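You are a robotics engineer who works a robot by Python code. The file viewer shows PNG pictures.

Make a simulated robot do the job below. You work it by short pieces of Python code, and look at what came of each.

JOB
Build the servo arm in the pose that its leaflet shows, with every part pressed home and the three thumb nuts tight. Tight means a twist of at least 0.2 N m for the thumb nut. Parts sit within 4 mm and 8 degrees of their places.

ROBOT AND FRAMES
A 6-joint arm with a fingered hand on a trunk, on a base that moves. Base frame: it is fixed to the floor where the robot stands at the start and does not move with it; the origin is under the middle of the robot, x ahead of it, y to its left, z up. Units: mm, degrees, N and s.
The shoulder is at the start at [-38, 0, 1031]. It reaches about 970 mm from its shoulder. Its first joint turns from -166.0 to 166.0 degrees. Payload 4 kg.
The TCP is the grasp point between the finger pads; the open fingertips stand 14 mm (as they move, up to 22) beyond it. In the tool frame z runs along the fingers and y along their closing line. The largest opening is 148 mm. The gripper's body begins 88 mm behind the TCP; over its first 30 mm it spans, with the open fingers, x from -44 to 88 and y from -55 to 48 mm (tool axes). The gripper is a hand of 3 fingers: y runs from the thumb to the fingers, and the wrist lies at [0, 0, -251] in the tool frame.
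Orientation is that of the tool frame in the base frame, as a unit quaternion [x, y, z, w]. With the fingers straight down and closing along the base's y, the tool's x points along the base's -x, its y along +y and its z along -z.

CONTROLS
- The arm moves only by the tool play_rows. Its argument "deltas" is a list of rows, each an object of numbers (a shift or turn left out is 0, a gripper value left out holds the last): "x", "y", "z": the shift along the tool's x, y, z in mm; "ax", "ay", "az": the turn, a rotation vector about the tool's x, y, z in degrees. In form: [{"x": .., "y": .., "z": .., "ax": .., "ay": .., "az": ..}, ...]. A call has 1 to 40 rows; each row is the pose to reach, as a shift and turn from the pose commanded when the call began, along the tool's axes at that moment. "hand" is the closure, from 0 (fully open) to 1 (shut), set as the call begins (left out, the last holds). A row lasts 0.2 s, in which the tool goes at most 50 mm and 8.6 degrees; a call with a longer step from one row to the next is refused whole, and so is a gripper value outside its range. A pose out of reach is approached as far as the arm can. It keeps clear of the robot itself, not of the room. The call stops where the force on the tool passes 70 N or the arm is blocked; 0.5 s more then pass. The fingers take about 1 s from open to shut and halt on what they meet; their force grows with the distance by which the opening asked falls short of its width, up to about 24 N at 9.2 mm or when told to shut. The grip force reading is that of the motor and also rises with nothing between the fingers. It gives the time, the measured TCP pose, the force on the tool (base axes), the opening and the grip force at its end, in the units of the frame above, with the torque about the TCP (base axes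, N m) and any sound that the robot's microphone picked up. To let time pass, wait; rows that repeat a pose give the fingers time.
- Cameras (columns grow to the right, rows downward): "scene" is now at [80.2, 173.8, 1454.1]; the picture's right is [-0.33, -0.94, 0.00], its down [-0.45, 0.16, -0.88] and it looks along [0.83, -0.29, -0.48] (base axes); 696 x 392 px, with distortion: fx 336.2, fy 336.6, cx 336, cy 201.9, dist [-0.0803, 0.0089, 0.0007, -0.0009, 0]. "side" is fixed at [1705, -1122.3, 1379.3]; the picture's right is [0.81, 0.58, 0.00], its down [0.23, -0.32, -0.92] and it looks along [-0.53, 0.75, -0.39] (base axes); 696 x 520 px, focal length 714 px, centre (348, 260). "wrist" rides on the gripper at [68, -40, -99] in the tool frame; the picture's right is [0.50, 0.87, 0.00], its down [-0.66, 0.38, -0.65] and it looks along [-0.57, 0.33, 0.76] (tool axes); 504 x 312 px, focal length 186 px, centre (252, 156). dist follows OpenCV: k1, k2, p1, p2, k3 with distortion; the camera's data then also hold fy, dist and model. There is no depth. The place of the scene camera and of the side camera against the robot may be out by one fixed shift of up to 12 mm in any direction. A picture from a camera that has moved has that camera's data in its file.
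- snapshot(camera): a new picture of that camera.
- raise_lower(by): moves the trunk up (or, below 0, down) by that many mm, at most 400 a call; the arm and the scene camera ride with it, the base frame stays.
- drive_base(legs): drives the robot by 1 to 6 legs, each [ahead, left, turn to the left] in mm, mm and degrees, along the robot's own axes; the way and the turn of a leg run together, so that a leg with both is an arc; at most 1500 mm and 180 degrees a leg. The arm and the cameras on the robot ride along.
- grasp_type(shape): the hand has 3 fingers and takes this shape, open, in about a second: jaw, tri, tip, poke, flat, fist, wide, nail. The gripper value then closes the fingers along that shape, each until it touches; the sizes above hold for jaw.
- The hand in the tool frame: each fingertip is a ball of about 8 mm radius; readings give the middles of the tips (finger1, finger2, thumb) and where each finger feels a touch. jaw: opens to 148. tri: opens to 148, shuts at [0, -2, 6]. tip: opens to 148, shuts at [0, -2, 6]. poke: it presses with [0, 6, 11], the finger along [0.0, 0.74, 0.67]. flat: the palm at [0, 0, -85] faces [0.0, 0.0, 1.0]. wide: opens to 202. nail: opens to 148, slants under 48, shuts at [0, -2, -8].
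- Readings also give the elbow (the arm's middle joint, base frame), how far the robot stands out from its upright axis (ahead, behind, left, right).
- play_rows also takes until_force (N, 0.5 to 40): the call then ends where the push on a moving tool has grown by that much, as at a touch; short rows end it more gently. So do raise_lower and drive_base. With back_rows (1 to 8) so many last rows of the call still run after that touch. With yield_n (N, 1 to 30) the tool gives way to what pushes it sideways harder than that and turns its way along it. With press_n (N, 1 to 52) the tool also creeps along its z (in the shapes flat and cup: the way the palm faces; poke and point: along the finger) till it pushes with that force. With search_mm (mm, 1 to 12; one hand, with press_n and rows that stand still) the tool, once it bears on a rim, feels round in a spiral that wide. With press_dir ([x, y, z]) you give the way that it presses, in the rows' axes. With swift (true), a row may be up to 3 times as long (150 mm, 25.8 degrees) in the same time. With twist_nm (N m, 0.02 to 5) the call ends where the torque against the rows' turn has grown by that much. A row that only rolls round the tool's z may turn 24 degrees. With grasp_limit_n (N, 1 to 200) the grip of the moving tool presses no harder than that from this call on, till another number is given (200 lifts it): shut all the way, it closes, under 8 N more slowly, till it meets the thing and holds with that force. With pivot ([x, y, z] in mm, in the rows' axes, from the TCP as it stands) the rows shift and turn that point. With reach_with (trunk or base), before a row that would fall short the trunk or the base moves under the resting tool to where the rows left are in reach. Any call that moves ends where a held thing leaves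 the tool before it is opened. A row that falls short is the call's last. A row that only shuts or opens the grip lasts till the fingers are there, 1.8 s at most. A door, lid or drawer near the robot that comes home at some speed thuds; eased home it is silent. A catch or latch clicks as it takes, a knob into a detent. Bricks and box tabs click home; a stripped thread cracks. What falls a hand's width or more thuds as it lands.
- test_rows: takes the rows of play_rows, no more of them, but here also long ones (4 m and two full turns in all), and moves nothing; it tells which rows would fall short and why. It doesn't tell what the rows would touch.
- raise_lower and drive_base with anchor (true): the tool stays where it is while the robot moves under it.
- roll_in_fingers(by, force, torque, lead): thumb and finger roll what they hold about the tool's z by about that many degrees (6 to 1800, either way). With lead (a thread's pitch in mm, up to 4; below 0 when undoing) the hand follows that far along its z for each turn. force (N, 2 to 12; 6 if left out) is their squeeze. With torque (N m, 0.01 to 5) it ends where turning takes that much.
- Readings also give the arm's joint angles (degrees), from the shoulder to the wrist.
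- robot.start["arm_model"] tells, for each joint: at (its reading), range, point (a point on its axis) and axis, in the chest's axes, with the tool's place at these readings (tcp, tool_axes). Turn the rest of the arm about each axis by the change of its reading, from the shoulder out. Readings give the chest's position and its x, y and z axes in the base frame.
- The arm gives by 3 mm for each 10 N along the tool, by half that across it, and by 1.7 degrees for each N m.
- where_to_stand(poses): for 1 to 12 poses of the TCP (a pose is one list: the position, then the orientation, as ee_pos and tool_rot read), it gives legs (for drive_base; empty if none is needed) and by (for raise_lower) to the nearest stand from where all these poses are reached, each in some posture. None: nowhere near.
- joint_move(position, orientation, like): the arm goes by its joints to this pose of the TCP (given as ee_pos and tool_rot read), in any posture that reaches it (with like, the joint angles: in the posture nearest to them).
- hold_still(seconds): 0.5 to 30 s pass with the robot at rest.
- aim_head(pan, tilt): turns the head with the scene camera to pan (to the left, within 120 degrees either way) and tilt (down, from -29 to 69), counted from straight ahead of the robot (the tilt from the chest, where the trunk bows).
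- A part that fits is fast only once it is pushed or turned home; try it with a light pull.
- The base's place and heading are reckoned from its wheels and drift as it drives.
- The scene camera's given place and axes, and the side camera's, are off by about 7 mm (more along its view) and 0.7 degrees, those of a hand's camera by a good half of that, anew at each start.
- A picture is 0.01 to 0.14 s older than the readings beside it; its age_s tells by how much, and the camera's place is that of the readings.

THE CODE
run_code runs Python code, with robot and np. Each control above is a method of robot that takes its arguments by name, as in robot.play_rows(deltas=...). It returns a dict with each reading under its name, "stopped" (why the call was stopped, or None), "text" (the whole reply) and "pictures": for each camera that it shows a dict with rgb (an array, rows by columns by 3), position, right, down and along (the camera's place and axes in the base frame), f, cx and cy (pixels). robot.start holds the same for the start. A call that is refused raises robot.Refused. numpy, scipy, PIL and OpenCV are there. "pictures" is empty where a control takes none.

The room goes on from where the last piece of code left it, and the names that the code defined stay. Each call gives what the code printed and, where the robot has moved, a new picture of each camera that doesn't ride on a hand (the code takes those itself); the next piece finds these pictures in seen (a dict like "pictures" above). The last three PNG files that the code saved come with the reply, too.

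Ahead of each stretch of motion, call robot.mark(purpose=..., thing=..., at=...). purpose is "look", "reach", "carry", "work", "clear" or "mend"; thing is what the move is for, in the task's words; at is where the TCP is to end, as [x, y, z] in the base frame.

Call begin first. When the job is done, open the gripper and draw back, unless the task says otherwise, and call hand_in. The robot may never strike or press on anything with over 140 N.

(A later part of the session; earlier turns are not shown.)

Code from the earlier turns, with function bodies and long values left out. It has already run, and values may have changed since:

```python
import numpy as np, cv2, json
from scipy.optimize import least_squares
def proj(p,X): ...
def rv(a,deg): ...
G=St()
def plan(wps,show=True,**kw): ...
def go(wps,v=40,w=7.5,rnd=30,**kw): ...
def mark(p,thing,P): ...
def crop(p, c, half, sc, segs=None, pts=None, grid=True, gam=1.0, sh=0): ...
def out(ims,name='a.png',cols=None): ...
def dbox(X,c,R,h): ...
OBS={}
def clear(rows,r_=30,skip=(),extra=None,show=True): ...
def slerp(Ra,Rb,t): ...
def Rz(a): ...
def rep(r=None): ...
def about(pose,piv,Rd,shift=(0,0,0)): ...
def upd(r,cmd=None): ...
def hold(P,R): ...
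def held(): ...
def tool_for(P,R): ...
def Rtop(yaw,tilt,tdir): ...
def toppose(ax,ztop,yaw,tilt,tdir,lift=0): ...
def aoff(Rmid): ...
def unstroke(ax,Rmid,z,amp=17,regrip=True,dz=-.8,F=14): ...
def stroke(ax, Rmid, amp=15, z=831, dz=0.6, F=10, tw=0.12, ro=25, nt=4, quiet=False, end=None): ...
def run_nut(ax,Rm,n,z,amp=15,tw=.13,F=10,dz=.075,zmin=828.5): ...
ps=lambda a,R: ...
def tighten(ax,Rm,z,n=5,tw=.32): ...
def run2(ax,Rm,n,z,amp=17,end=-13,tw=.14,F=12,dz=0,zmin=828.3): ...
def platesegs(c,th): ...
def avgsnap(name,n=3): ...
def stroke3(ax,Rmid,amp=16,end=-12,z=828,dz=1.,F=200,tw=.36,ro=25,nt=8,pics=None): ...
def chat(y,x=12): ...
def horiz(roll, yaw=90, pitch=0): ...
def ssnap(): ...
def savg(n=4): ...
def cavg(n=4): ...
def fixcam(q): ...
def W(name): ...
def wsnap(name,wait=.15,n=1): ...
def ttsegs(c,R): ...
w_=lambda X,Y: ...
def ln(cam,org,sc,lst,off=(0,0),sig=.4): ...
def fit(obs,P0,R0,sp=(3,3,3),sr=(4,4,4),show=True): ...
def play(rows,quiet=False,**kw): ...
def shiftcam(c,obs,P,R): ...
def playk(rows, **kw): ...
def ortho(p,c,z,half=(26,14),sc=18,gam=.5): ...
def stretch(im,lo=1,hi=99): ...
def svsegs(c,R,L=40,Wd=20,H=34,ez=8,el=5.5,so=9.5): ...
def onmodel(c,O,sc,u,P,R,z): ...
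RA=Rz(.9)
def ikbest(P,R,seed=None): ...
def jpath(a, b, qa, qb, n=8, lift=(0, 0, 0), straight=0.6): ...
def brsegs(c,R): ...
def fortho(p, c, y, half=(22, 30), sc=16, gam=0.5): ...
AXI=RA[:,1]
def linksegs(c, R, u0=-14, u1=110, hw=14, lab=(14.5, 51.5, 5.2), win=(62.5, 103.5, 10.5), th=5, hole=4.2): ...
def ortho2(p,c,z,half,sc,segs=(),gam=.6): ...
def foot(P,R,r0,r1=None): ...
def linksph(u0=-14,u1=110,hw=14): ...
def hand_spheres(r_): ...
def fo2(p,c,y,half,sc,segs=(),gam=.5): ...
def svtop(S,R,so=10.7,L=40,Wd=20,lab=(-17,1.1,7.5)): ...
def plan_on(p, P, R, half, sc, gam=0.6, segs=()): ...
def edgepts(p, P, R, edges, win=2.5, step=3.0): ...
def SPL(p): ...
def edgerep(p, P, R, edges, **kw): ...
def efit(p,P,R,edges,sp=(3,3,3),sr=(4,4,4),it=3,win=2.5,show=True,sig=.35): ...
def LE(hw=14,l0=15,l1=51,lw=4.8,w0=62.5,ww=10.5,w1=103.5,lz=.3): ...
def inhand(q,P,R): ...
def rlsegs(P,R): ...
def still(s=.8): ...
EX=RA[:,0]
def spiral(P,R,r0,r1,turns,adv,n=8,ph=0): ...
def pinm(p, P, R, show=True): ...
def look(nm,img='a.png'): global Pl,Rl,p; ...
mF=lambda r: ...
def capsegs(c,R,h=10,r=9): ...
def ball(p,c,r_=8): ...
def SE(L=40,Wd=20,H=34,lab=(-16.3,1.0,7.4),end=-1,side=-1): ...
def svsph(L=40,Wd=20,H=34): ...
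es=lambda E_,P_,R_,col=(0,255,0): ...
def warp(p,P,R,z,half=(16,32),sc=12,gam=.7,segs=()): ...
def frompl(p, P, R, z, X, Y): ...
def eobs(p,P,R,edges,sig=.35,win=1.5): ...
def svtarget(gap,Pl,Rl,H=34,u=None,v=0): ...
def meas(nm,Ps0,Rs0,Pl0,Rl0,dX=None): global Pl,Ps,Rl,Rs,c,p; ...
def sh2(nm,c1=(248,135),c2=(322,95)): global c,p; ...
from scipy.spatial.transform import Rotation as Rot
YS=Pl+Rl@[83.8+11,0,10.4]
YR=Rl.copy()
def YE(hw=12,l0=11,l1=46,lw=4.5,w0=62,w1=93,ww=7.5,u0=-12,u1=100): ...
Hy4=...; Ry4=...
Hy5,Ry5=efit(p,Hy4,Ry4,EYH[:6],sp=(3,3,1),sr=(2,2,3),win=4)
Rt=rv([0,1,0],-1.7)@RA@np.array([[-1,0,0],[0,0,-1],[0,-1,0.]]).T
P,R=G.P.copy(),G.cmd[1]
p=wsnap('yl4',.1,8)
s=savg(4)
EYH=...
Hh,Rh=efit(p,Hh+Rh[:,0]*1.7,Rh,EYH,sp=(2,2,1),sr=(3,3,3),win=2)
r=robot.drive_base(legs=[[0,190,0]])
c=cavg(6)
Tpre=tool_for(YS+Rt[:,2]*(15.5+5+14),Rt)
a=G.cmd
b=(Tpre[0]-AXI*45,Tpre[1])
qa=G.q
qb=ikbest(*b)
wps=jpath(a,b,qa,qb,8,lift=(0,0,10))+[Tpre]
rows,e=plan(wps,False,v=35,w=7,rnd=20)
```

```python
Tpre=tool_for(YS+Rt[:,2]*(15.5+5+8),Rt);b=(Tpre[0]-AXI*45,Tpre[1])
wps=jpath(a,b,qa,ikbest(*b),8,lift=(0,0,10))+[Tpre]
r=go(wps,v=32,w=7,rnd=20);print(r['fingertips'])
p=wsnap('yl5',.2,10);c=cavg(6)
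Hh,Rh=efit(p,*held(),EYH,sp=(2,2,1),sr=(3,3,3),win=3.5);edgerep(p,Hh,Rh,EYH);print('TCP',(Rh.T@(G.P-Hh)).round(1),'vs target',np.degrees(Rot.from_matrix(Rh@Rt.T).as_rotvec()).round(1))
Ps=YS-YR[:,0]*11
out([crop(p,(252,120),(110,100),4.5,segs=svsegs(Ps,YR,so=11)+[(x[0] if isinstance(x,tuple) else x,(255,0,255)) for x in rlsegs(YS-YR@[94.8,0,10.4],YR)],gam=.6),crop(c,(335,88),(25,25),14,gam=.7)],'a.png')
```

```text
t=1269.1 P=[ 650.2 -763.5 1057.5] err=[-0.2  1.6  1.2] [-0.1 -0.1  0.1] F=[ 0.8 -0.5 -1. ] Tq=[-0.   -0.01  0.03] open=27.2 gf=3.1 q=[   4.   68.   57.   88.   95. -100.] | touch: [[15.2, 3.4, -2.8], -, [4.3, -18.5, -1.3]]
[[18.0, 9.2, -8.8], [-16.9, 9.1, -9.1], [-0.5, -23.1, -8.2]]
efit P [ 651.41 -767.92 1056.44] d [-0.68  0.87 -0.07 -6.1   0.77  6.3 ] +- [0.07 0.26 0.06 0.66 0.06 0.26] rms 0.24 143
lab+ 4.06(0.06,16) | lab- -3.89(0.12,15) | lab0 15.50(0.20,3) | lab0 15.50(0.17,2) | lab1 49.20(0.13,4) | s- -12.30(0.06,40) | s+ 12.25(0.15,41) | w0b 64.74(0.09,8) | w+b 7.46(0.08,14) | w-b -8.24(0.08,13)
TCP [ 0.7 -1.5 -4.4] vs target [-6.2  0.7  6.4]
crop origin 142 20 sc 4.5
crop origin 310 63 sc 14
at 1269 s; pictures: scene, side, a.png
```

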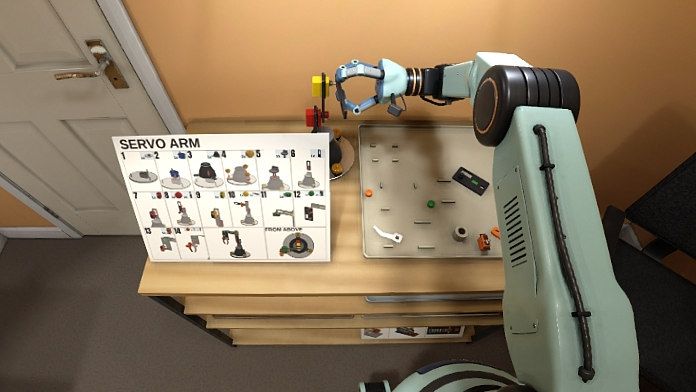

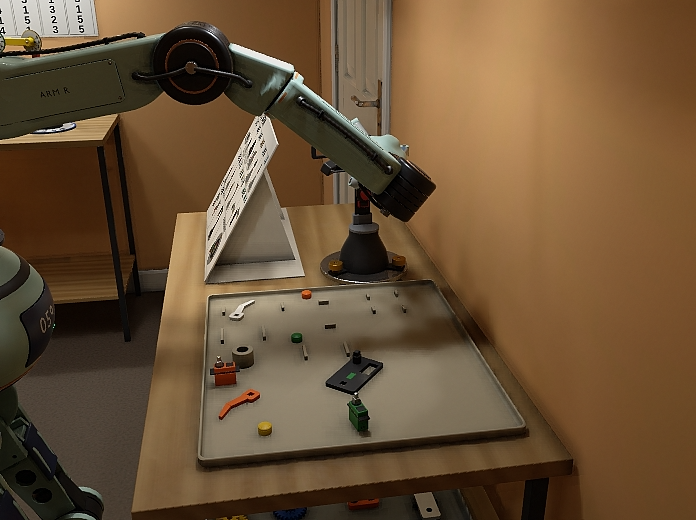

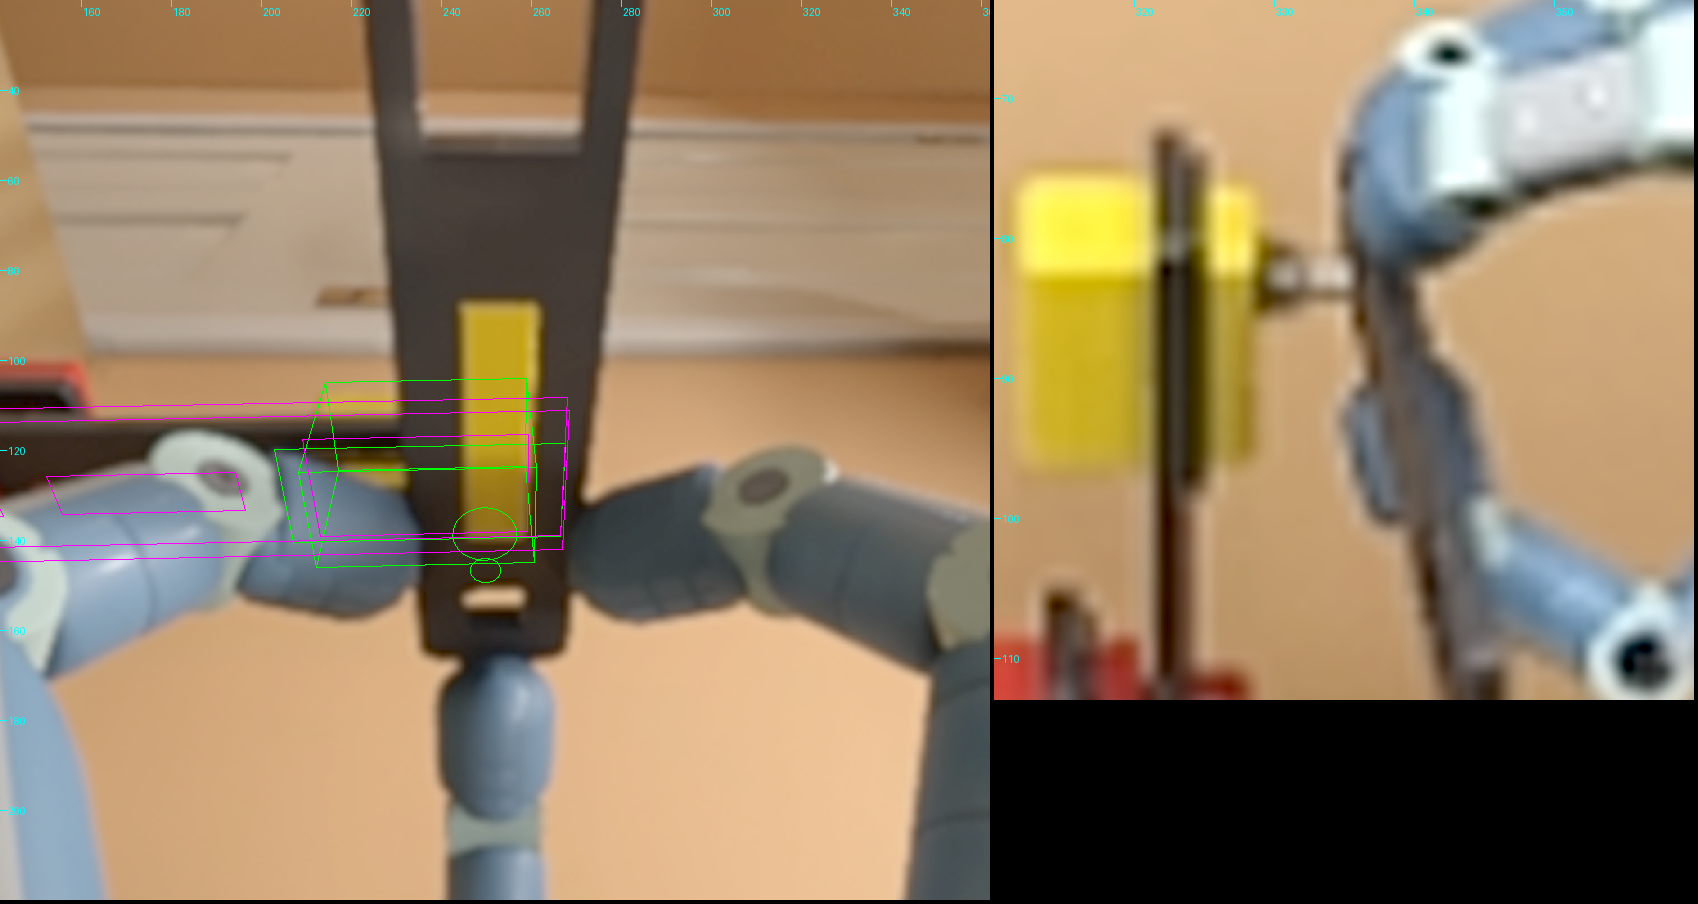

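```python
LP=YS-YR@[94.8,0,10.4]
sg=[(x[0] if isinstance(x,tuple) else x,(255,0,255)) for x in rlsegs(LP,YR)]+svsegs(Ps,YR,so=11)[:6]+svsegs(LP+YR@[-11,0,-7],YR,so=11)[:6]
out([crop(p,(135,125),(130,45),6,gam=.6),crop(p,(135,125),(130,45),6,gam=.6,segs=sg)],'a.png',cols=1)
out([crop(p,(235,130),(40,35),14,gam=.6),crop(c,(335,85),(12,14),35,gam=.8)],'b.png')
```

```text
crop origin 5 80 sc 6
crop origin 5 80 sc 6
crop origin 195 95 sc 14
crop origin 323 71 sc 35
at 1269 s; pictures: a.png, b.png
```

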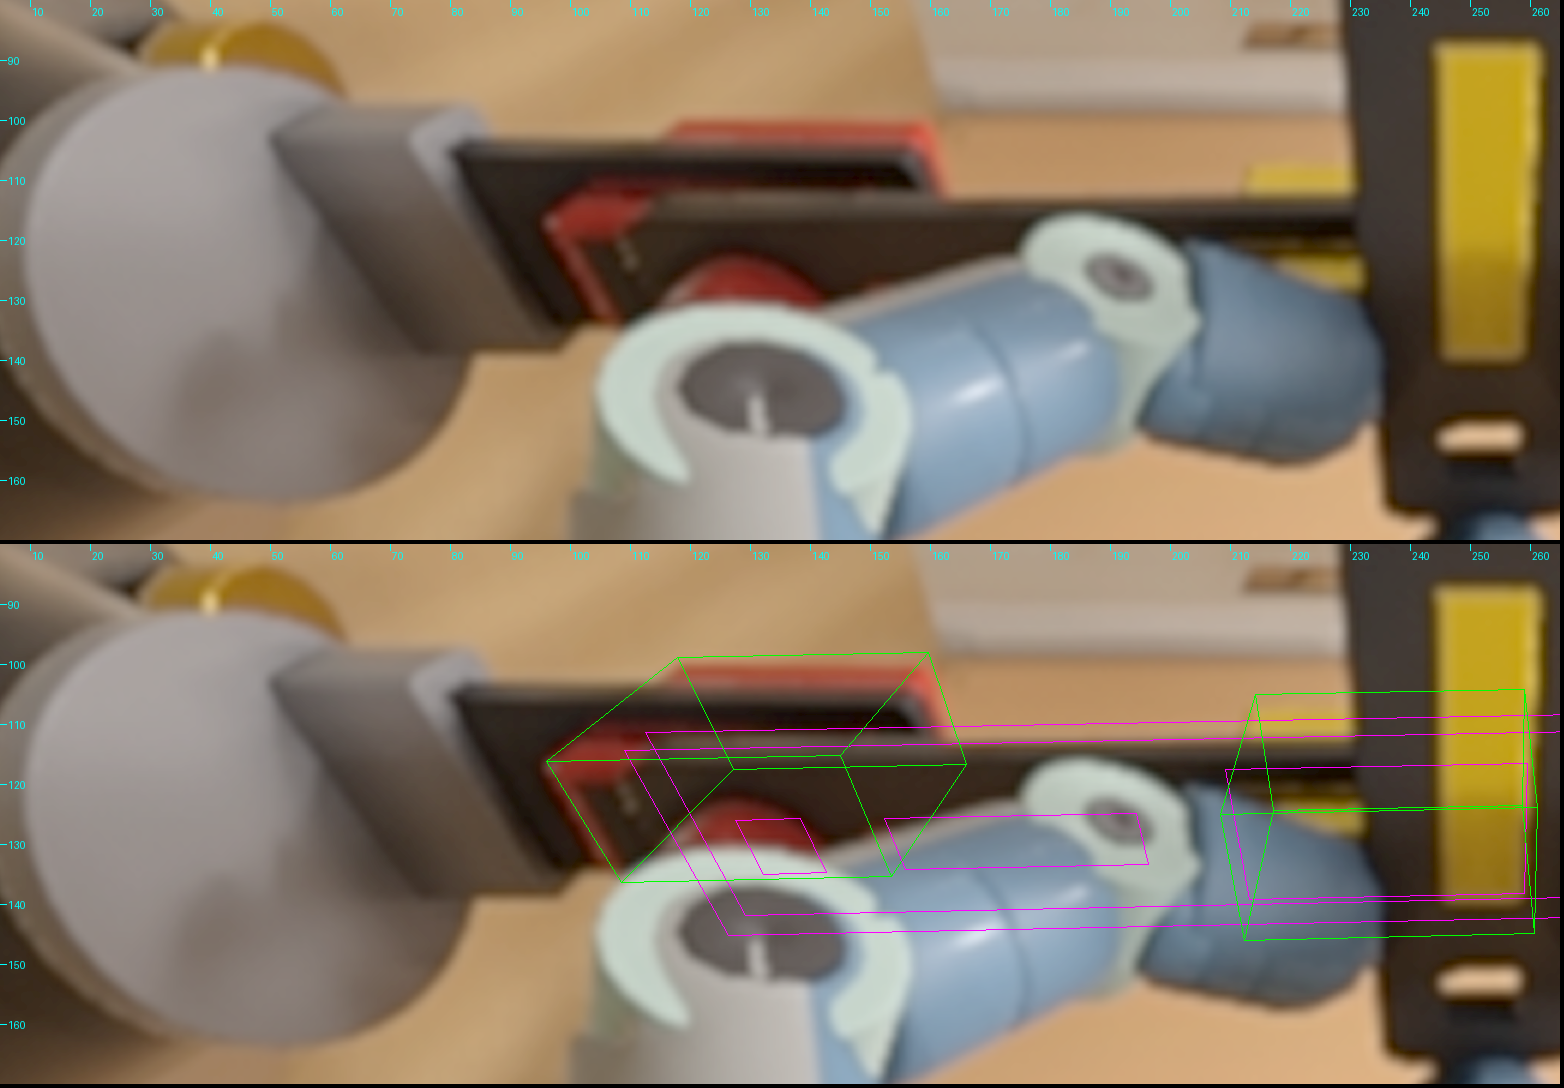

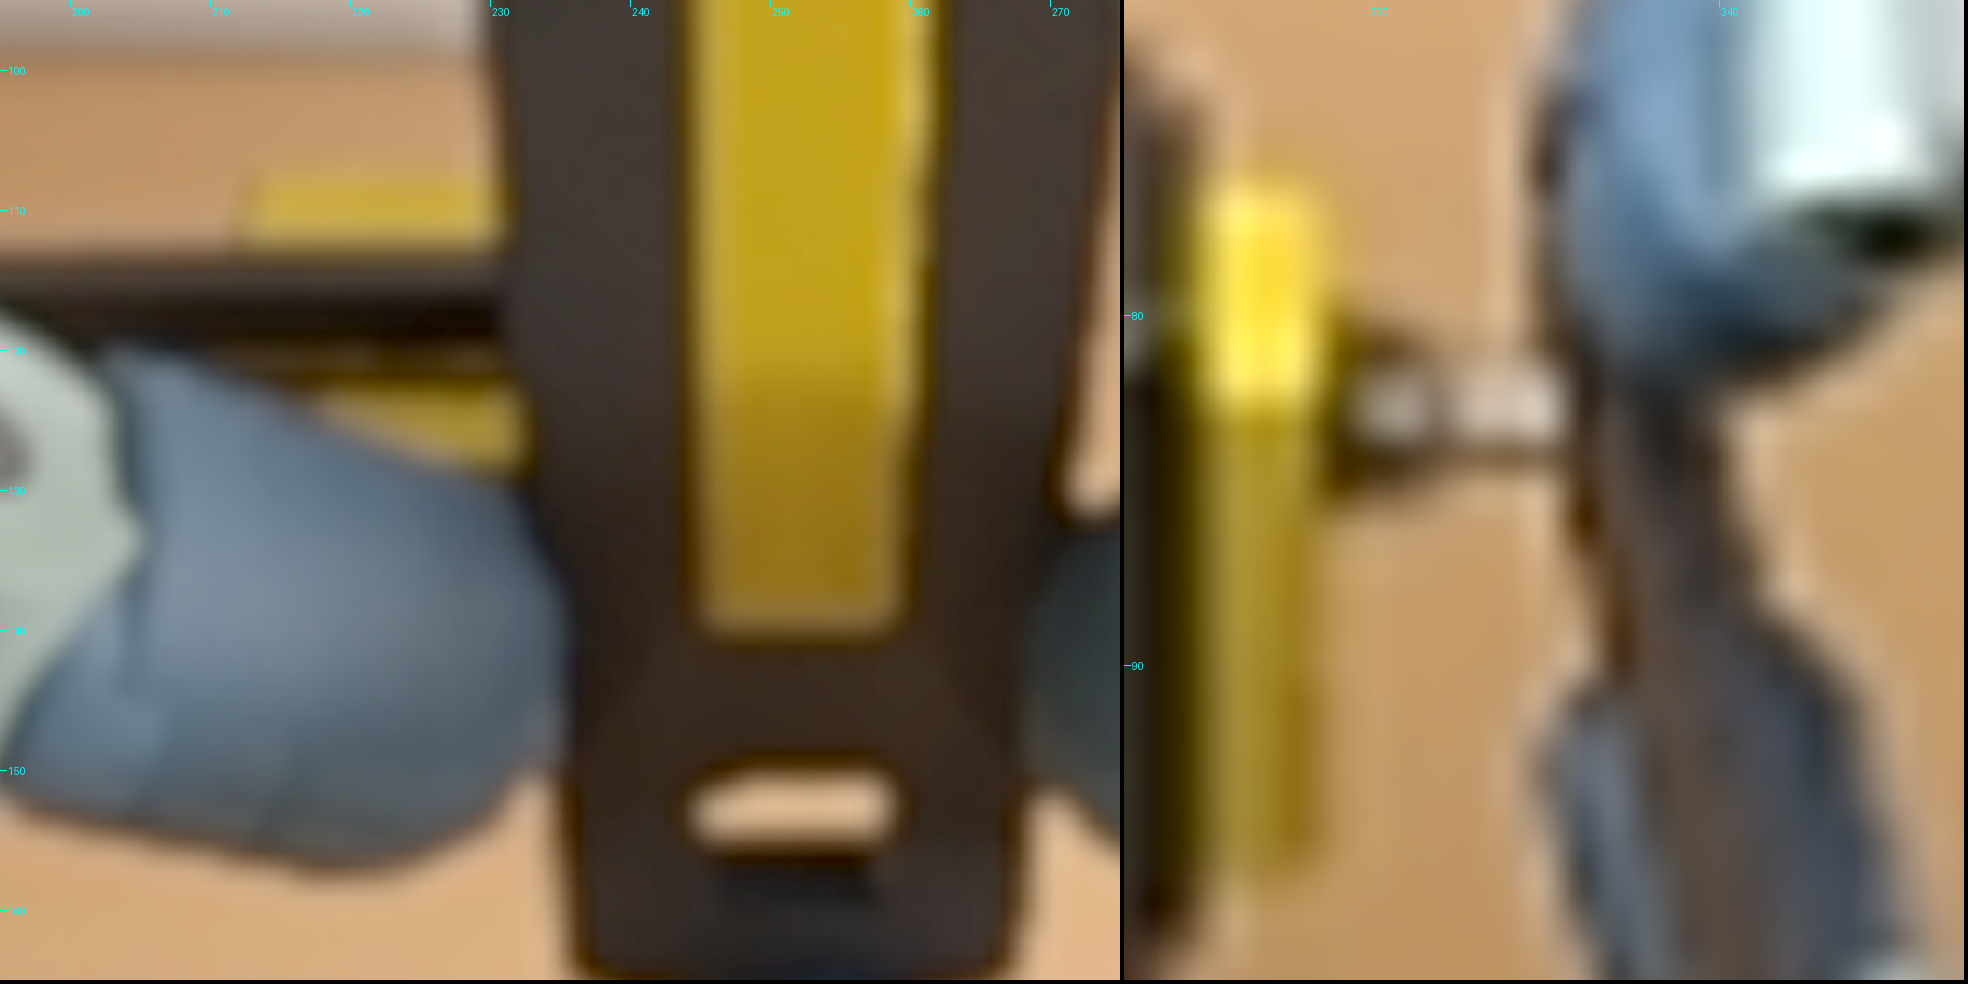

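```python
EU=[((20,15,-5),(55,15,-5),'rlb'),((55,15,-5),(76,15,-5),'rlb2'),((67,9.7,-23.6),(77,9.7,-23.6),'ysb'),((63.9,9.8,-21),(63.9,9.8,-16),'ysend'),((-14,11,0),(-14,0,0),'rlend'),((-25,9.7,-41),(5,9.7,-41),'rsb')]
def scfit(c,Hh,Rh,tip,uvtip):
    off=np.array(uvtip)-proj(c,tip)[0];c2=dict(c);c2['cx']=c['cx']+off[0];c2['cy']=c['cy']+off[1];return c2
ims=[]
for dy in (0,-2,-4):
    P_,R_=efit(p,LP+[1,dy,0],YR,EU[:5],sp=(3,.05,3),sr=(.05,1,.05),win=3);edgerep(p,P_,R_,EU)
    tip=P_+R_@[94.8,0,10.4+15.5];print('pin tip in link frame',(Rh.T@(tip-Hh)).round(1),'px',proj(p,tip).round(1),'world rel',(tip-(Hh-Rh[:,2]*2.5)).round(1))
    c2=scfit(c,Hh,Rh,tip,(335.3,82.8))
    ims.append(crop(c2,(338,92),(10,24),22,segs=linksegs(Hh,Rh,u0=-12.3,u1=102,hw=12)[::4],gam=.8))
out(ims,'a.png')
```

```text
efit P [ 656.39 -730.99  959.08] d [ 0.95 -0.   -1.52  0.    0.19  0.01] +- [0.22 0.05 0.27 0.05 0.23 0.05] rms 0.4 35
rlb 14.96(0.24,14) | rlb2 15.00(0.07,9) | ysb 9.85(0.20,4) | ysend 63.48(1.31,2) | rlend -14.85(1.46,4) | rsb 10.71(0.10,5)
pin tip in link frame [ -4.3   1.7 -10.3] px [[247.8 149.7]] world rel [ 3.3  8.1 -2.4]
crop origin 328 68 sc 22
efit P [ 655.14 -732.99  958.49] d [-0.3  -0.   -2.1   0.    0.47  0.01] +- [0.22 0.05 0.19 0.05 0.23 0.05] rms 0.23 32
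rlb 14.91(0.22,15) | rlb2 15.00(0.11,9) | ysb 9.89(0.14,4) | ysend 64.26(1.31,2) | rlend -14.00(0.97,4) | rsb 10.10(0.37,11)
pin tip in link frame [-3.2  2.4 -8.5] px [[247.1 150.5]] world rel [ 2.5  6.1 -3. ]
crop origin 328 68 sc 22
efit P [ 654.29 -734.99  960.08] d [-1.15  0.   -0.51  0.    0.32  0.  ] +- [0.23 0.05 0.17 0.05 0.23 0.05] rms 0.37 34
rlb 14.91(0.34,15) | rlb2 15.00(0.09,9) | ysb 9.79(0.22,4) | ysend 63.24(1.29,2) | rlend -13.91(0.13,3) | rsb 10.14(0.42,10)
pin tip in link frame [-1.9  1.  -6.5] px [[249.3 151. ]] world rel [ 1.4  4.1 -1.4]
crop origin 328 68 sc 22
at 1269 s; pictures: a.png
```

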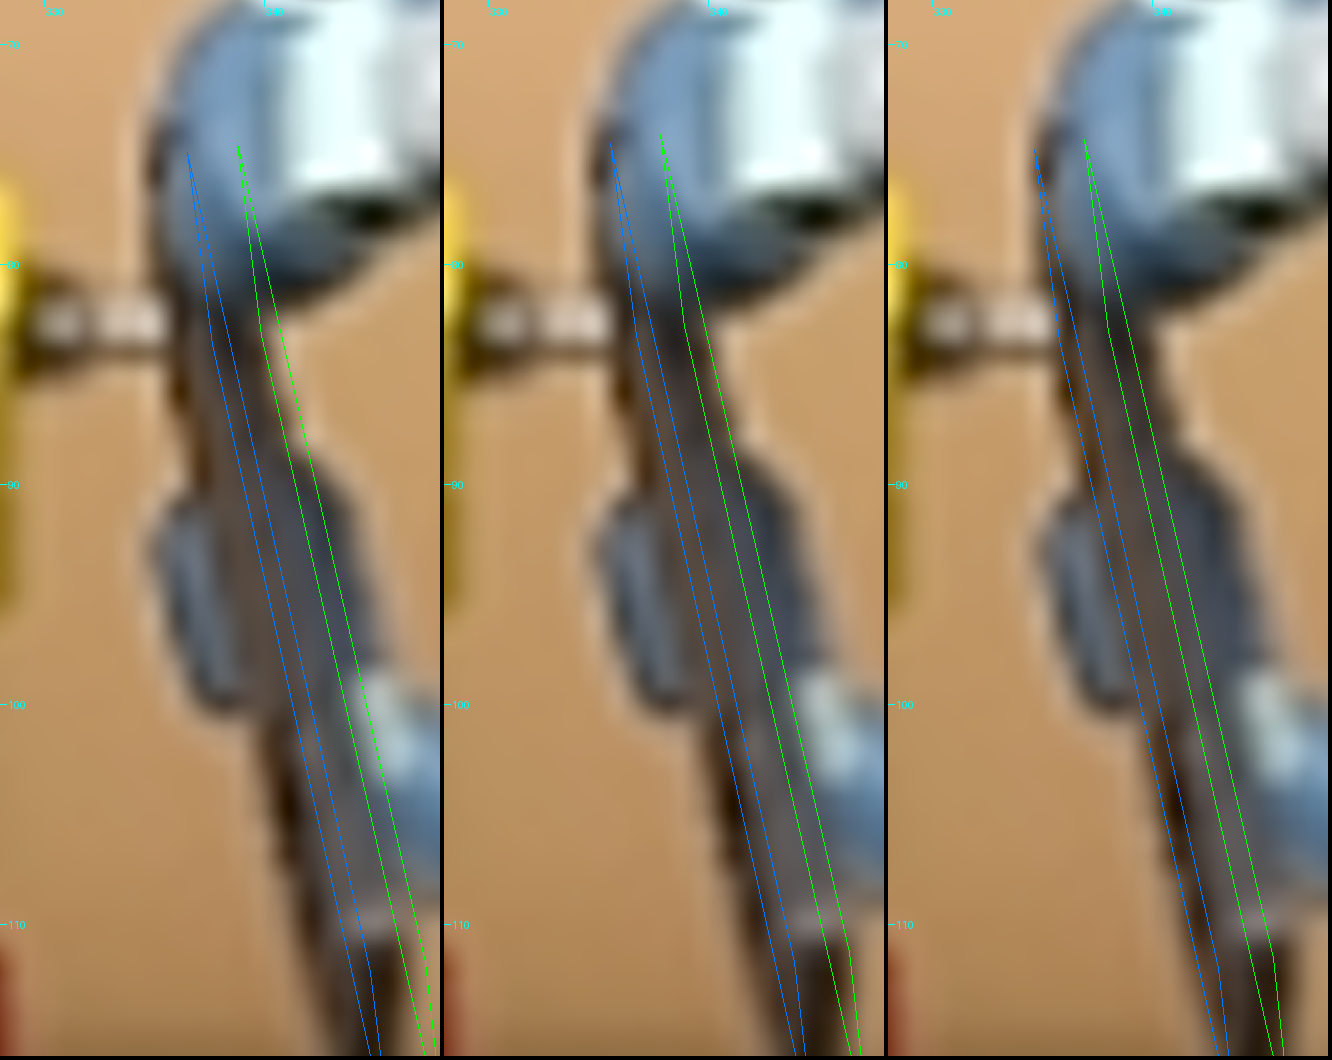

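```python
hold(Hh,Rh)
tipw=Hh+Rh@[-2.2,2.3,-7.0]
Rt=rv([0,1,0],-1.4)@Rz(.8)@RA@np.array([[-1,0,0],[0,0,-1],[0,-1,0.]]).T
NN=-Rt[:,2]
def lkT(depth,du=0,dv=0,R_=None):
    R_=Rt if R_ is None else R_
    return tool_for(tipw+AXI*(depth-5)+R_[:,0]*du+R_[:,1]*dv,R_)   # depth: how far the pin's tip is past the back face
T0=lkT(-2.5);dP=G.cmd[0]-G.P;print(dP,T0[0]-G.P)
mark('work','yellow link',lkT(13.5)[0])
P,R=G.cmd
rows=[(P+(T0[0]+dP-P)*t,slerp(R,T0[1],t)) for t in (.3,.65,1,1)]
r=playk(rows)
def lkm(nm):
    global p,c,Hh,Rh
    p=wsnap(nm,.2,10);c=cavg(6)
    Hh,Rh=efit(p,*held(),EYH[:8],sp=(2,2,1),sr=(3,3,3),win=3);print('TCP',(Rh.T@(G.P-Hh)).round(1),'vs target',np.degrees(Rot.from_matrix(Rh@Rt.T).as_rotvec()).round(1));hold(Hh,Rh)
    out([plan_on(p,Hh,Rh,(14,16),24,.6),crop(c,(330,90),(18,22),17,gam=.8)],'a.png')
lkm('yl6')
```

```text
[ 0.11 -0.78 -0.59] [ 1.88 -0.59 -2.55]
t=1270.1 P=[ 653.5 -764.6 1054. ] err=[ 1.3  0.3 -0.4] [0.2 0.3 0. ] F=[ 0.4 -0.2  0.6] Tq=[ 0.03  0.03 -0.02] open=25.8 gf=5.3 q=[   4.   68.   64.   96.   96. -106.] | touch: [[16.5, 4.1, -2.7], [-13.4, 4.5, -1.8], [4.6, -18.4, -1.8]]
efit P [ 654.71 -767.68 1052.77] d [ 0.42  1.28  0.32  3.07 -0.25 -1.07] +- [0.08 0.24 0.07 1.21 0.07 0.28] rms 0.2 129
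TCP [ 1.2 -1.1 -3.2] vs target [ 3.3  0.1 -1.1]
crop origin 312 68 sc 17
at 1270 s; pictures: scene, side, a.png
```

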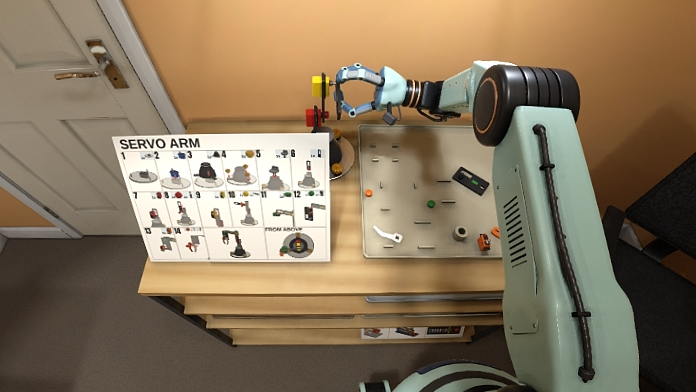

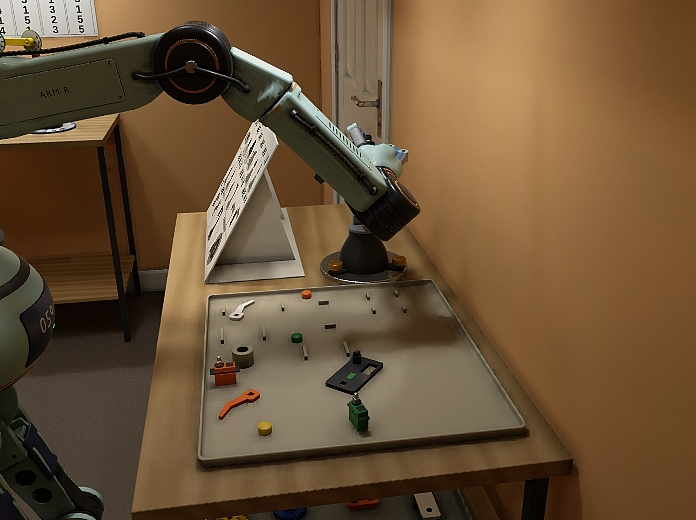

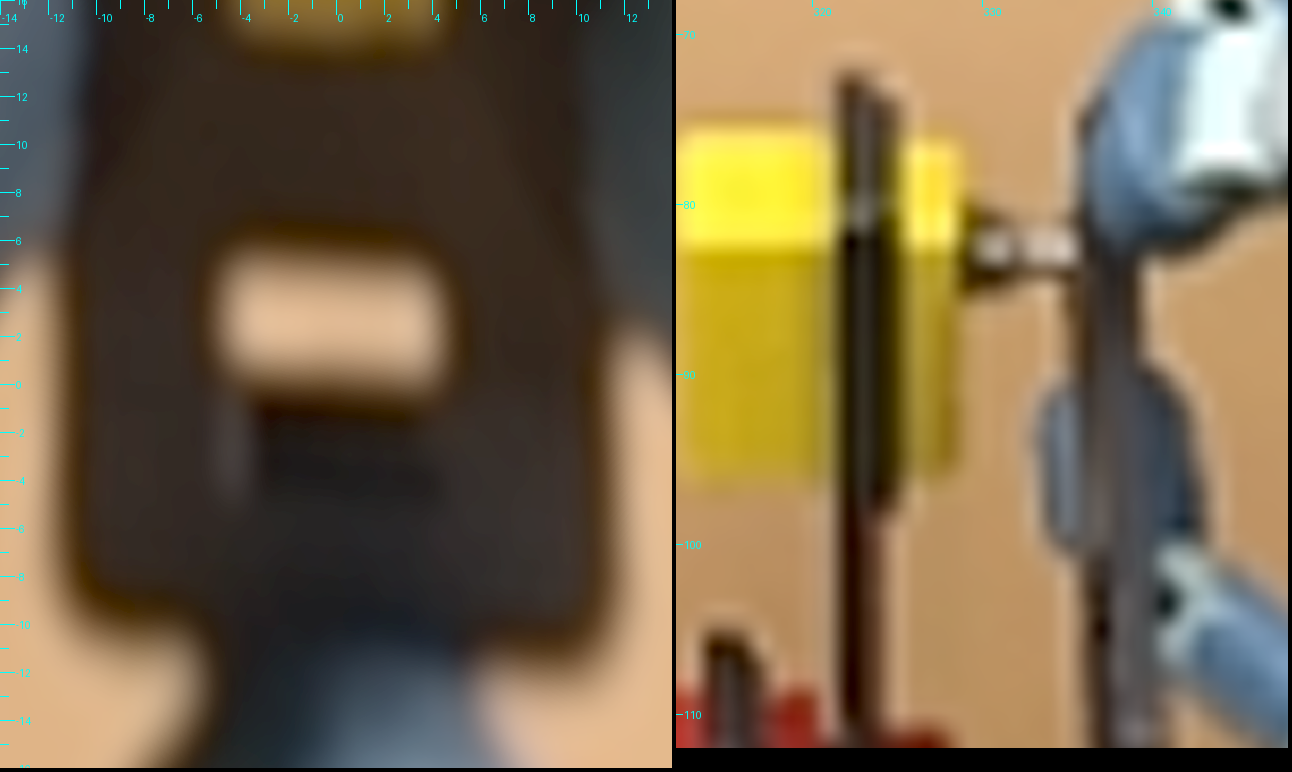

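```python
def dfit(p,P,R,edges,sp=(2,2,2),sr=(6,4,4),it=3,win=2.5,sb=.35,show=True,step=1.2):
    # dense edge fit with one free offset (px) for each tag
    P0,R0=P,R;tags=sorted({e[2] for e in edges})
    for i in range(it):
        E_=edgepts(p,P,R,edges,win=win if i==0 else 1.6,step=step)
        M0=np.array([edges[k][0] for k,u,g in E_],float);M1=np.array([edges[k][1] for k,u,g in E_],float);U=np.array([u for k,u,g in E_]);ti=np.array([tags.index(edges[k][2]) for k,u,g in E_])
        def pr(x): return P0+R0@x[:3],R0@cv2.Rodrigues(np.radians(x[3:6]))[0]
        def res(x):
            P,R=pr(x);a=proj(p,P+M0@R.T);b=proj(p,P+M1@R.T);d=(b-a)/np.linalg.norm(b-a,axis=1)[:,None]
            return np.concatenate([(d[:,0]*(U[:,1]-a[:,1])-d[:,1]*(U[:,0]-a[:,0])-x[6:][ti])/.2,x[:3]/sp,x[3:6]/sr,x[6:]/sb])
        f=least_squares(res,np.zeros(6+len(tags)),loss='soft_l1',f_scale=1);P,R=pr(f.x)
    if show:print('dfit d',f.x[:6].round(2),'+-',np.sqrt(np.diag(np.linalg.inv(f.jac.T@f.jac)))[:6].round(2),'rms',(f.fun[:len(U)].std()*.2).round(2),dict(zip(tags,[(round(float(b),2),int((ti==i).sum())) for i,b in enumerate(f.x[6:])])))
    return P,R
EYD=[((17.5,3.95,.6),(47,3.95,.6),'lab+'),((17.5,-3.95,.6),(47,-3.95,.6),'lab-'),((15.5,-2.8,.6),(15.5,2.8,.6),'lab0'),((49.2,-2.8,.6),(49.2,2.8,.6),'lab1'),((28,-12.3,0),(80,-12.3,0),'s-'),((28,12.3,0),(80,12.3,0),'s+'),((64.7,-6,-5),(64.7,6,-5),'w0b'),
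     ((-8,-12.3,0),(-2,-12.3,0),'s-'),((-8,12.3,0),(-2,12.3,0),'s+'),((-12.5,8,0),(-12.5,9.5,0),'end'),((-12.5,-9.5,0),(-12.5,-8,0),'end'),((3.8,-2.5,0),(3.8,2.5,0),'h1'),((-3.8,-2.5,-5),(-3.8,2.5,-5),'h0b')]
for nm in ('yl4','yl5','yl6'):
    q=W(nm);P0_,R0_=(q['P']+q['R']@G.hP,q['R']@G.hR)
    P_,R_=efit(q,P0_,R0_,EYH[:8],sp=(2,2,2),sr=(6,6,6),win=4,show=False,it=4)
    P_,R_=dfit(q,P_,R_,EYD)
    Rn=q['R']@Rz(-30)@np.diag([1,-1,-1.])
    print(nm,'TCP',(R_.T@(q['P']-P_)).round(1),'rot vs hand (link axes)',np.degrees(Rot.from_matrix(Rn.T@R_).as_rotvec()).round(1),'vs target',np.degrees(Rot.from_matrix(R_@Rt.T).as_rotvec()).round(1))
out([plan_on(q,P_,R_,(14,22),18,1.0),plan_on(q,P_+R_[:,0]*58,R_,(14,22),18,1.0)],'a.png')
```

```text
dfit d [-0.03 -0.03  0.03 -1.63  0.26  0.02] +- [0.17 0.13 0.33 0.68 0.17 0.04] rms 0.12 {'end': (0.22, 4), 'h0b': (-0.21, 6), 'h1': (-0.1, 7), 'lab+': (-0.03, 40), 'lab-': (0.07, 40), 'lab0': (0.06, 8), 'lab1': (0.2, 10), 's+': (-0.16, 102), 's-': (-0.02, 102), 'w0b': (-0.14, 21)}
yl4 TCP [ 1.9 -0.9 -5.6] rot vs hand (link axes) [0.3 0.7 1.3] vs target [-87.4  27.  -31.9]
dfit d [-0.04 -0.02 -0.38 -2.62 -0.37  0.05] +- [0.18 0.13 0.29 0.59 0.15 0.05] rms 0.19 {'end': (-0.01, 4), 'h0b': (0.17, 6), 'h1': (0.08, 7), 'lab+': (0.07, 38), 'lab-': (0.11, 38), 'lab0': (-0.35, 8), 'lab1': (-0.11, 10), 's+': (-0.0, 101), 's-': (-0.18, 101), 'w0b': (0.12, 23)}
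yl5 TCP [ 0.9 -1.1 -4. ] rot vs hand (link axes) [ 1.6 -6.5  0.1] vs target [-0.3  0.8  5.7]
dfit d [-0.07  0.   -0.19 -2.94  0.12  0.01] +- [0.19 0.14 0.29 0.58 0.15 0.05] rms 0.19 {'end': (0.08, 4), 'h0b': (-0.1, 6), 'h1': (0.08, 7), 'lab+': (0.08, 38), 'lab-': (0.18, 38), 'lab0': (-0.13, 8), 'lab1': (0.26, 10), 's+': (-0.16, 101), 's-': (-0.1, 100), 'w0b': (-0.14, 22)}
yl6 TCP [ 1.3 -0.9 -3. ] rot vs hand (link axes) [ 1.3 -5.4  0.4] vs target [ 6.4  0.1 -1.1]
at 1270 s; pictures: a.png
```

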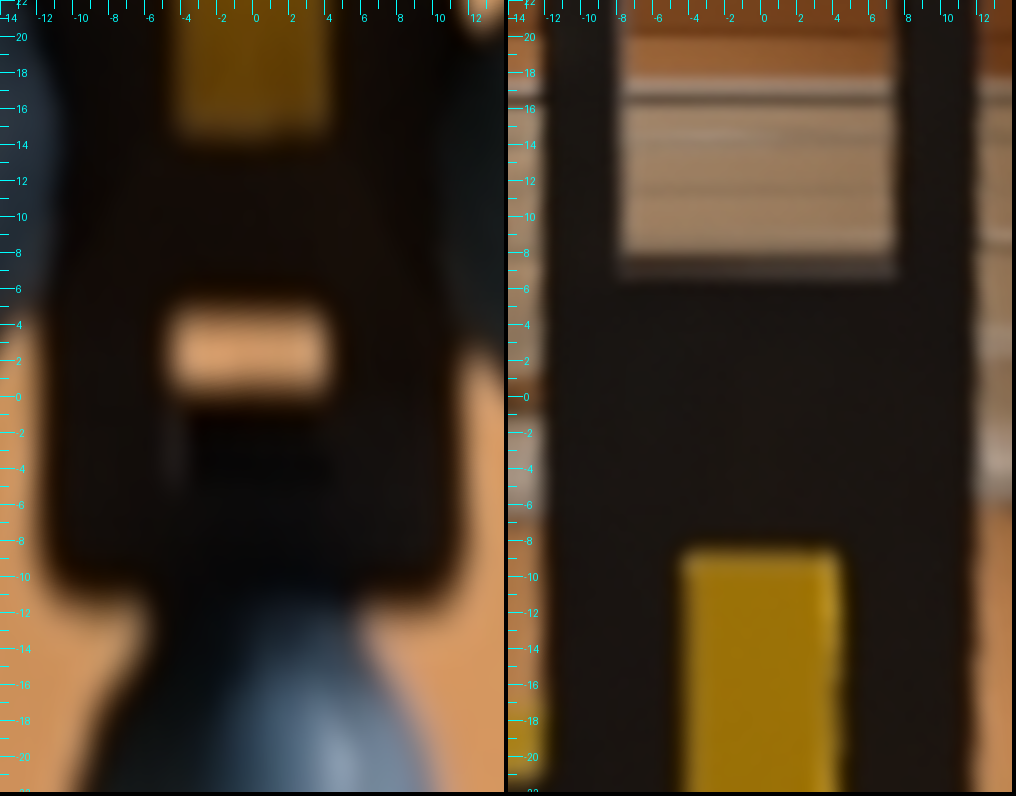

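```python
Hh,Rh=P_,R_;hold(Hh,Rh)
EUD=[((20,15,-5),(76,15,-5),'rlb'),((67,9.8,-23.6),(77,9.8,-23.6),'ysb'),((63.9,9.8,-22),(63.9,9.8,-17),'ysend'),((-14,11,0),(-14,2,0),'rlend'),((-25,10.1,-41),(5,10.1,-41),'rsb')]
for nm in ('yl5','yl6'):
    q=W(nm)
    U_,V_=efit(q,np.array([654.6,-734.5,959.3]),YR,EUD,sp=(3,.05,3),sr=(.05,1,.05),win=3);edgerep(q,U_,V_,EUD,step=1.2)
    tip=U_+V_@[94.8,0,10.4+15.5];print('pin tip',tip.round(1),'px',proj(q,tip).round(1))
print('pin tip in link frame',(Rh.T@(tip-Hh)).round(1),'world rel to back face centre',(tip-(Hh-Rh[:,2]*5)).round(1),'old',tipw.round(1))
sg=[(x[0] if isinstance(x,tuple) else x,(255,0,255)) for x in rlsegs(U_,V_)]+svsegs(U_+V_@[83.8,0,10.4],V_,so=11)+svsegs(U_+V_@[-11,0,-7],V_,so=11)[:6]
c2=scfit(c,Hh,Rh,tip,(335.3,82.8))
out([crop(q,(185,125),(100,40),6,gam=.6,segs=sg),crop(c2,(338,85),(10,12),20,segs=linksegs(Hh,Rh,u0=-12.3,u1=102,hw=12)[::4],gam=.8)],'a.png')
```

```text
efit P [ 654.52 -734.5   959.63] d [-0.08  0.    0.33  0.    0.36 -0.  ] +- [0.11 0.05 0.2  0.05 0.12 0.05] rms 0.38 44
rlb 15.00(0.18,58) | ysb 9.85(0.20,10) | ysend 64.33(1.09,3) | rlend -13.91(0.15,8) | rsb 10.10(0.35,27)
pin tip [ 652.8 -760.9 1054.3] px [[248.7 150.9]]
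efit P [ 656.24 -734.5   958.1 ] d [ 1.64  0.   -1.2  -0.    0.56 -0.04] +- [0.09 0.05 0.13 0.05 0.11 0.07] rms 0.41 49
rlb 15.09(0.24,65) | ysb 8.86(0.09,10) | ysend 63.65(0.21,3) | rlend -14.08(0.09,9) | rsb 10.01(0.33,31)
pin tip [ 654.8 -760.9 1052.8] px [[250.9 148.2]]
pin tip in link frame [-0.1  0.8 -6.6] world rel to back face centre [ 0.1  1.6 -0.6] old [ 652.7 -761.  1053.4]
crop origin 85 85 sc 6
crop origin 328 73 sc 20
at 1270 s; pictures: a.png
```

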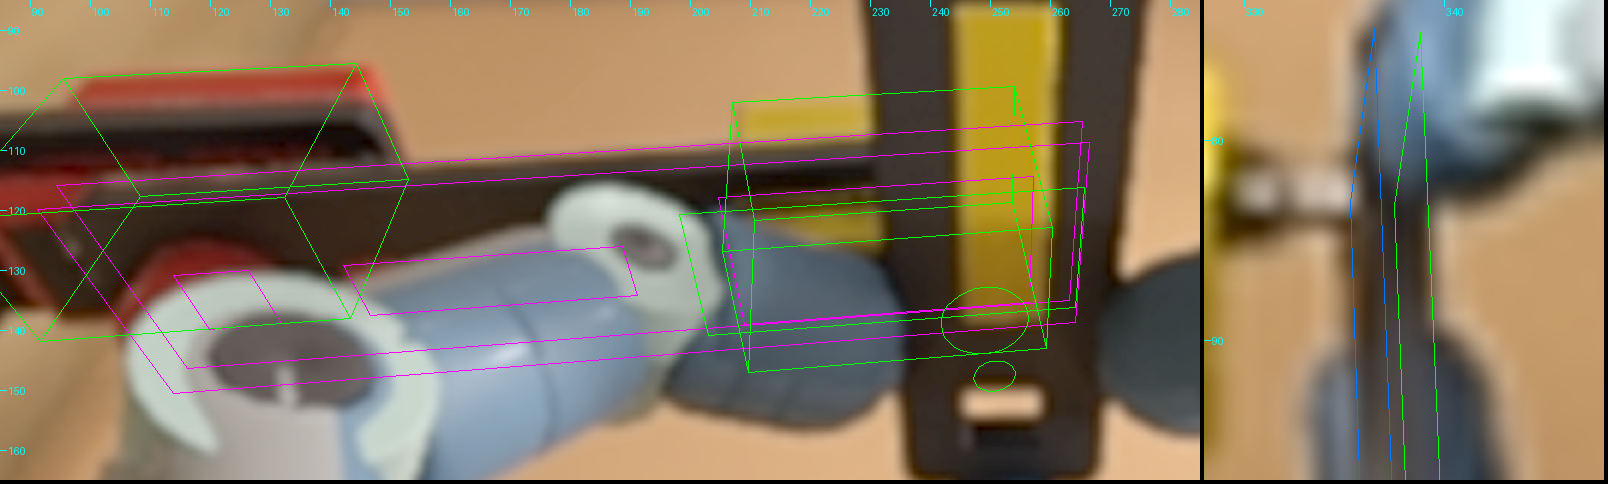

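```python
P,R=G.cmd;piv=P+R@G.hP+AXI*5
Rd=(rv([1,0,0],-.6)@Rt)@Rh.T;print(np.degrees(Rot.from_matrix(Rd).as_rotvec()))
rows=[about((P,R),piv,slerp(np.eye(3),Rd,t),AXI*d+np.array([0,0,-1.2*t])) for t,d in ((.35,0),(.7,0),(1,.5),(1,2),(1,3.5),(1,5),(1,6.5))]
r=playk(rows)
def lkm(nm,half=(14,16)):
    global p,c,Hh,Rh
    p=wsnap(nm,.2,10);c=cavg(6)
    Hh,Rh=efit(p,*held(),EYH[:7],sp=(2,2,1),sr=(1,3,3),win=3,show=False);Hh,Rh=dfit(p,Hh,Rh,EYD[:11],show=False);hold(Hh,Rh)
    Rn=G.R@Rz(-30)@np.diag([1,-1,-1.])
    print('TCP',(Rh.T@(G.P-Hh)).round(1),'vs hand',np.degrees(Rot.from_matrix(Rn.T@Rh).as_rotvec()).round(1),'vs target',np.degrees(Rot.from_matrix(Rh@Rt.T).as_rotvec()).round(1))
    out([plan_on(p,Hh,Rh,half,24,.7),crop(c,(326,90),(18,22),17,gam=.8)],'a.png')
lkm('yl7')
```

```text
[-6.98 -0.12  1.12]
t=1271.8 P=[ 651.5 -758.3 1052.8] err=[-0.6 -0.  -0.6] [ 0.1 -0.1 -0. ] F=[ 0.3 -0.6  0.3] Tq=[-0.01 -0.02  0.04] open=25.7 gf=6.3 q=[   3.   65.   64.   90.   91. -105.] | touch: [[16.6, 4.4, -1.6], [-10.7, 7.7, -2.2], [3.6, -17.1, -2.2]]
TCP [ 1.3 -0.9 -3.1] vs hand [ 1.3 -5.4 -0.2] vs target [-0.6  0.2  0. ]
crop origin 308 68 sc 17
at 1272 s; pictures: scene, side, a.png
```

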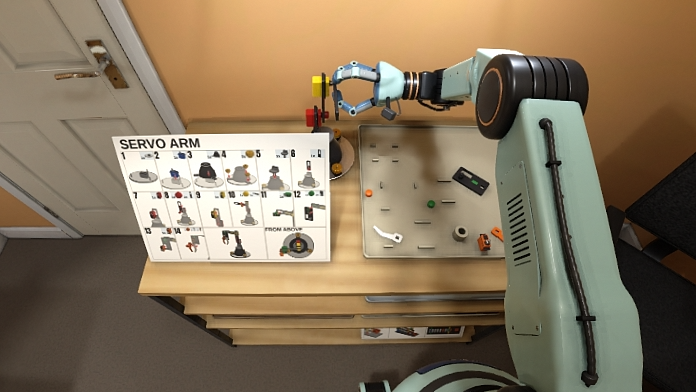

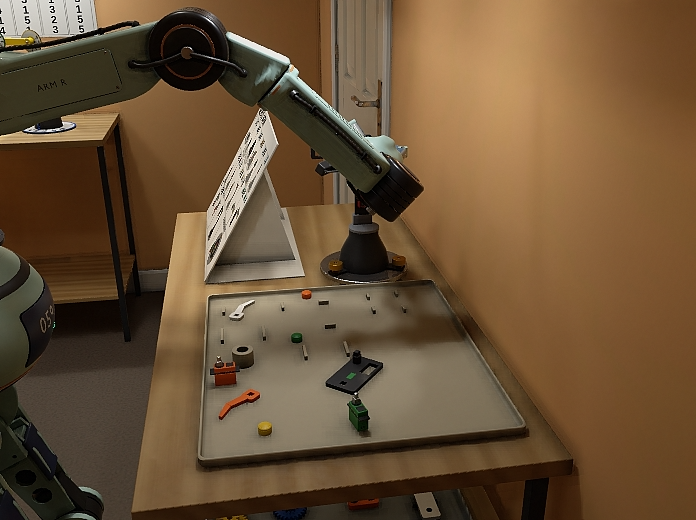

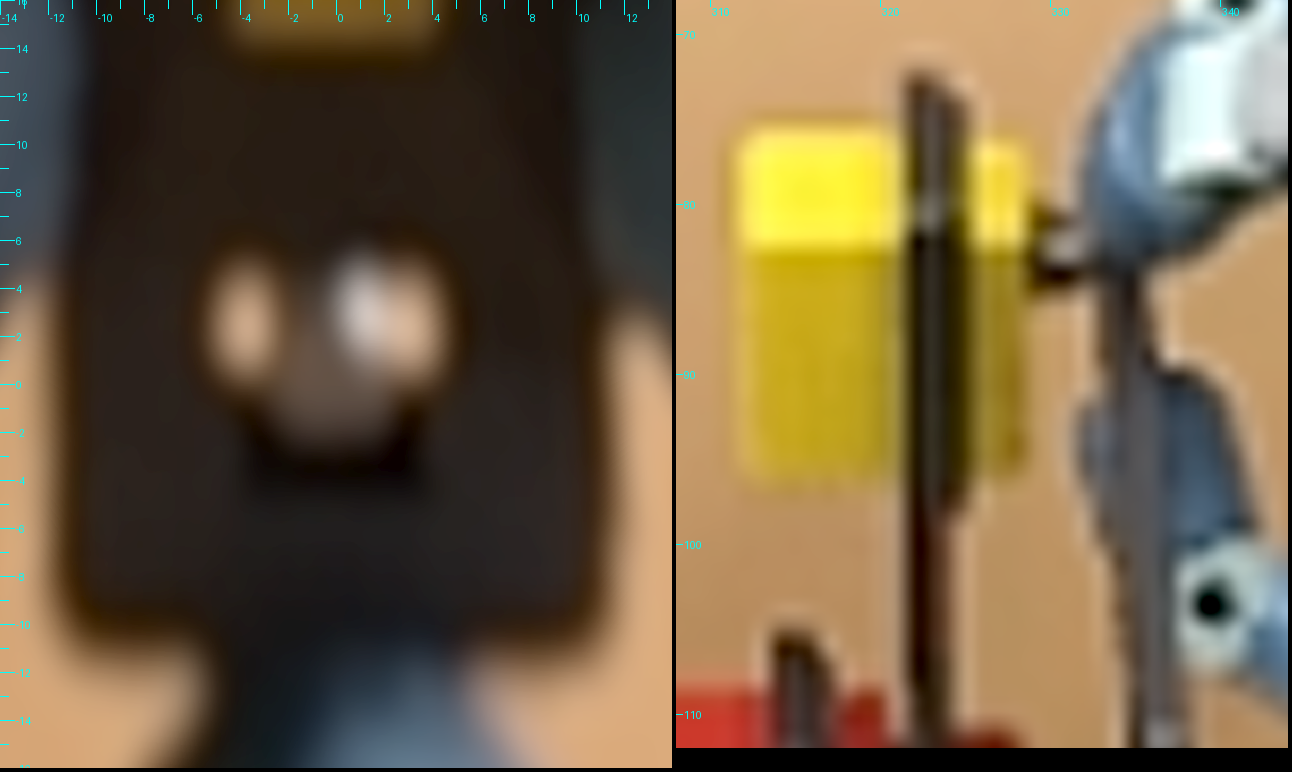

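```python
P,R=G.cmd;P=P+EX*.5
r=playk([(P+AXI*d+[0,0,.05*d],R) for d in (.8,1.8,2.8,3.8,4.8)],until_force=2.2);still(.5)
lkm('yl8')
```

```text
t=1273.1 P=[ 653.2 -751.6 1054.5] err=[0.7 1.8 0.9] [ 0.1 -0.1 -0. ] F=[-0.1  0.5 -0.1] Tq=[-0.   -0.01 -0.02] open=25.7 gf=6.3 q=[   3.   65.   64.   90.   91. -105.] | touch: [[15.7, 5.2, -1.7], [-11.3, 8.2, -2.8], [3.9, -18.9, -2.8]]
mean F (T) [-0.42  0.11 -0.36] P [ 653.2 -751.8 1054.4] [[15.6, 5.4, -2.0], [-11.1, 8.2, -2.0], [3.7, -17.4, -2.1]] 25.7
TCP [ 1.3 -0.9 -3. ] vs hand [ 1.1 -5.4 -0.3] vs target [-0.5  0.3  0.1]
crop origin 308 68 sc 17
at 1274 s; pictures: scene, side, a.png
```

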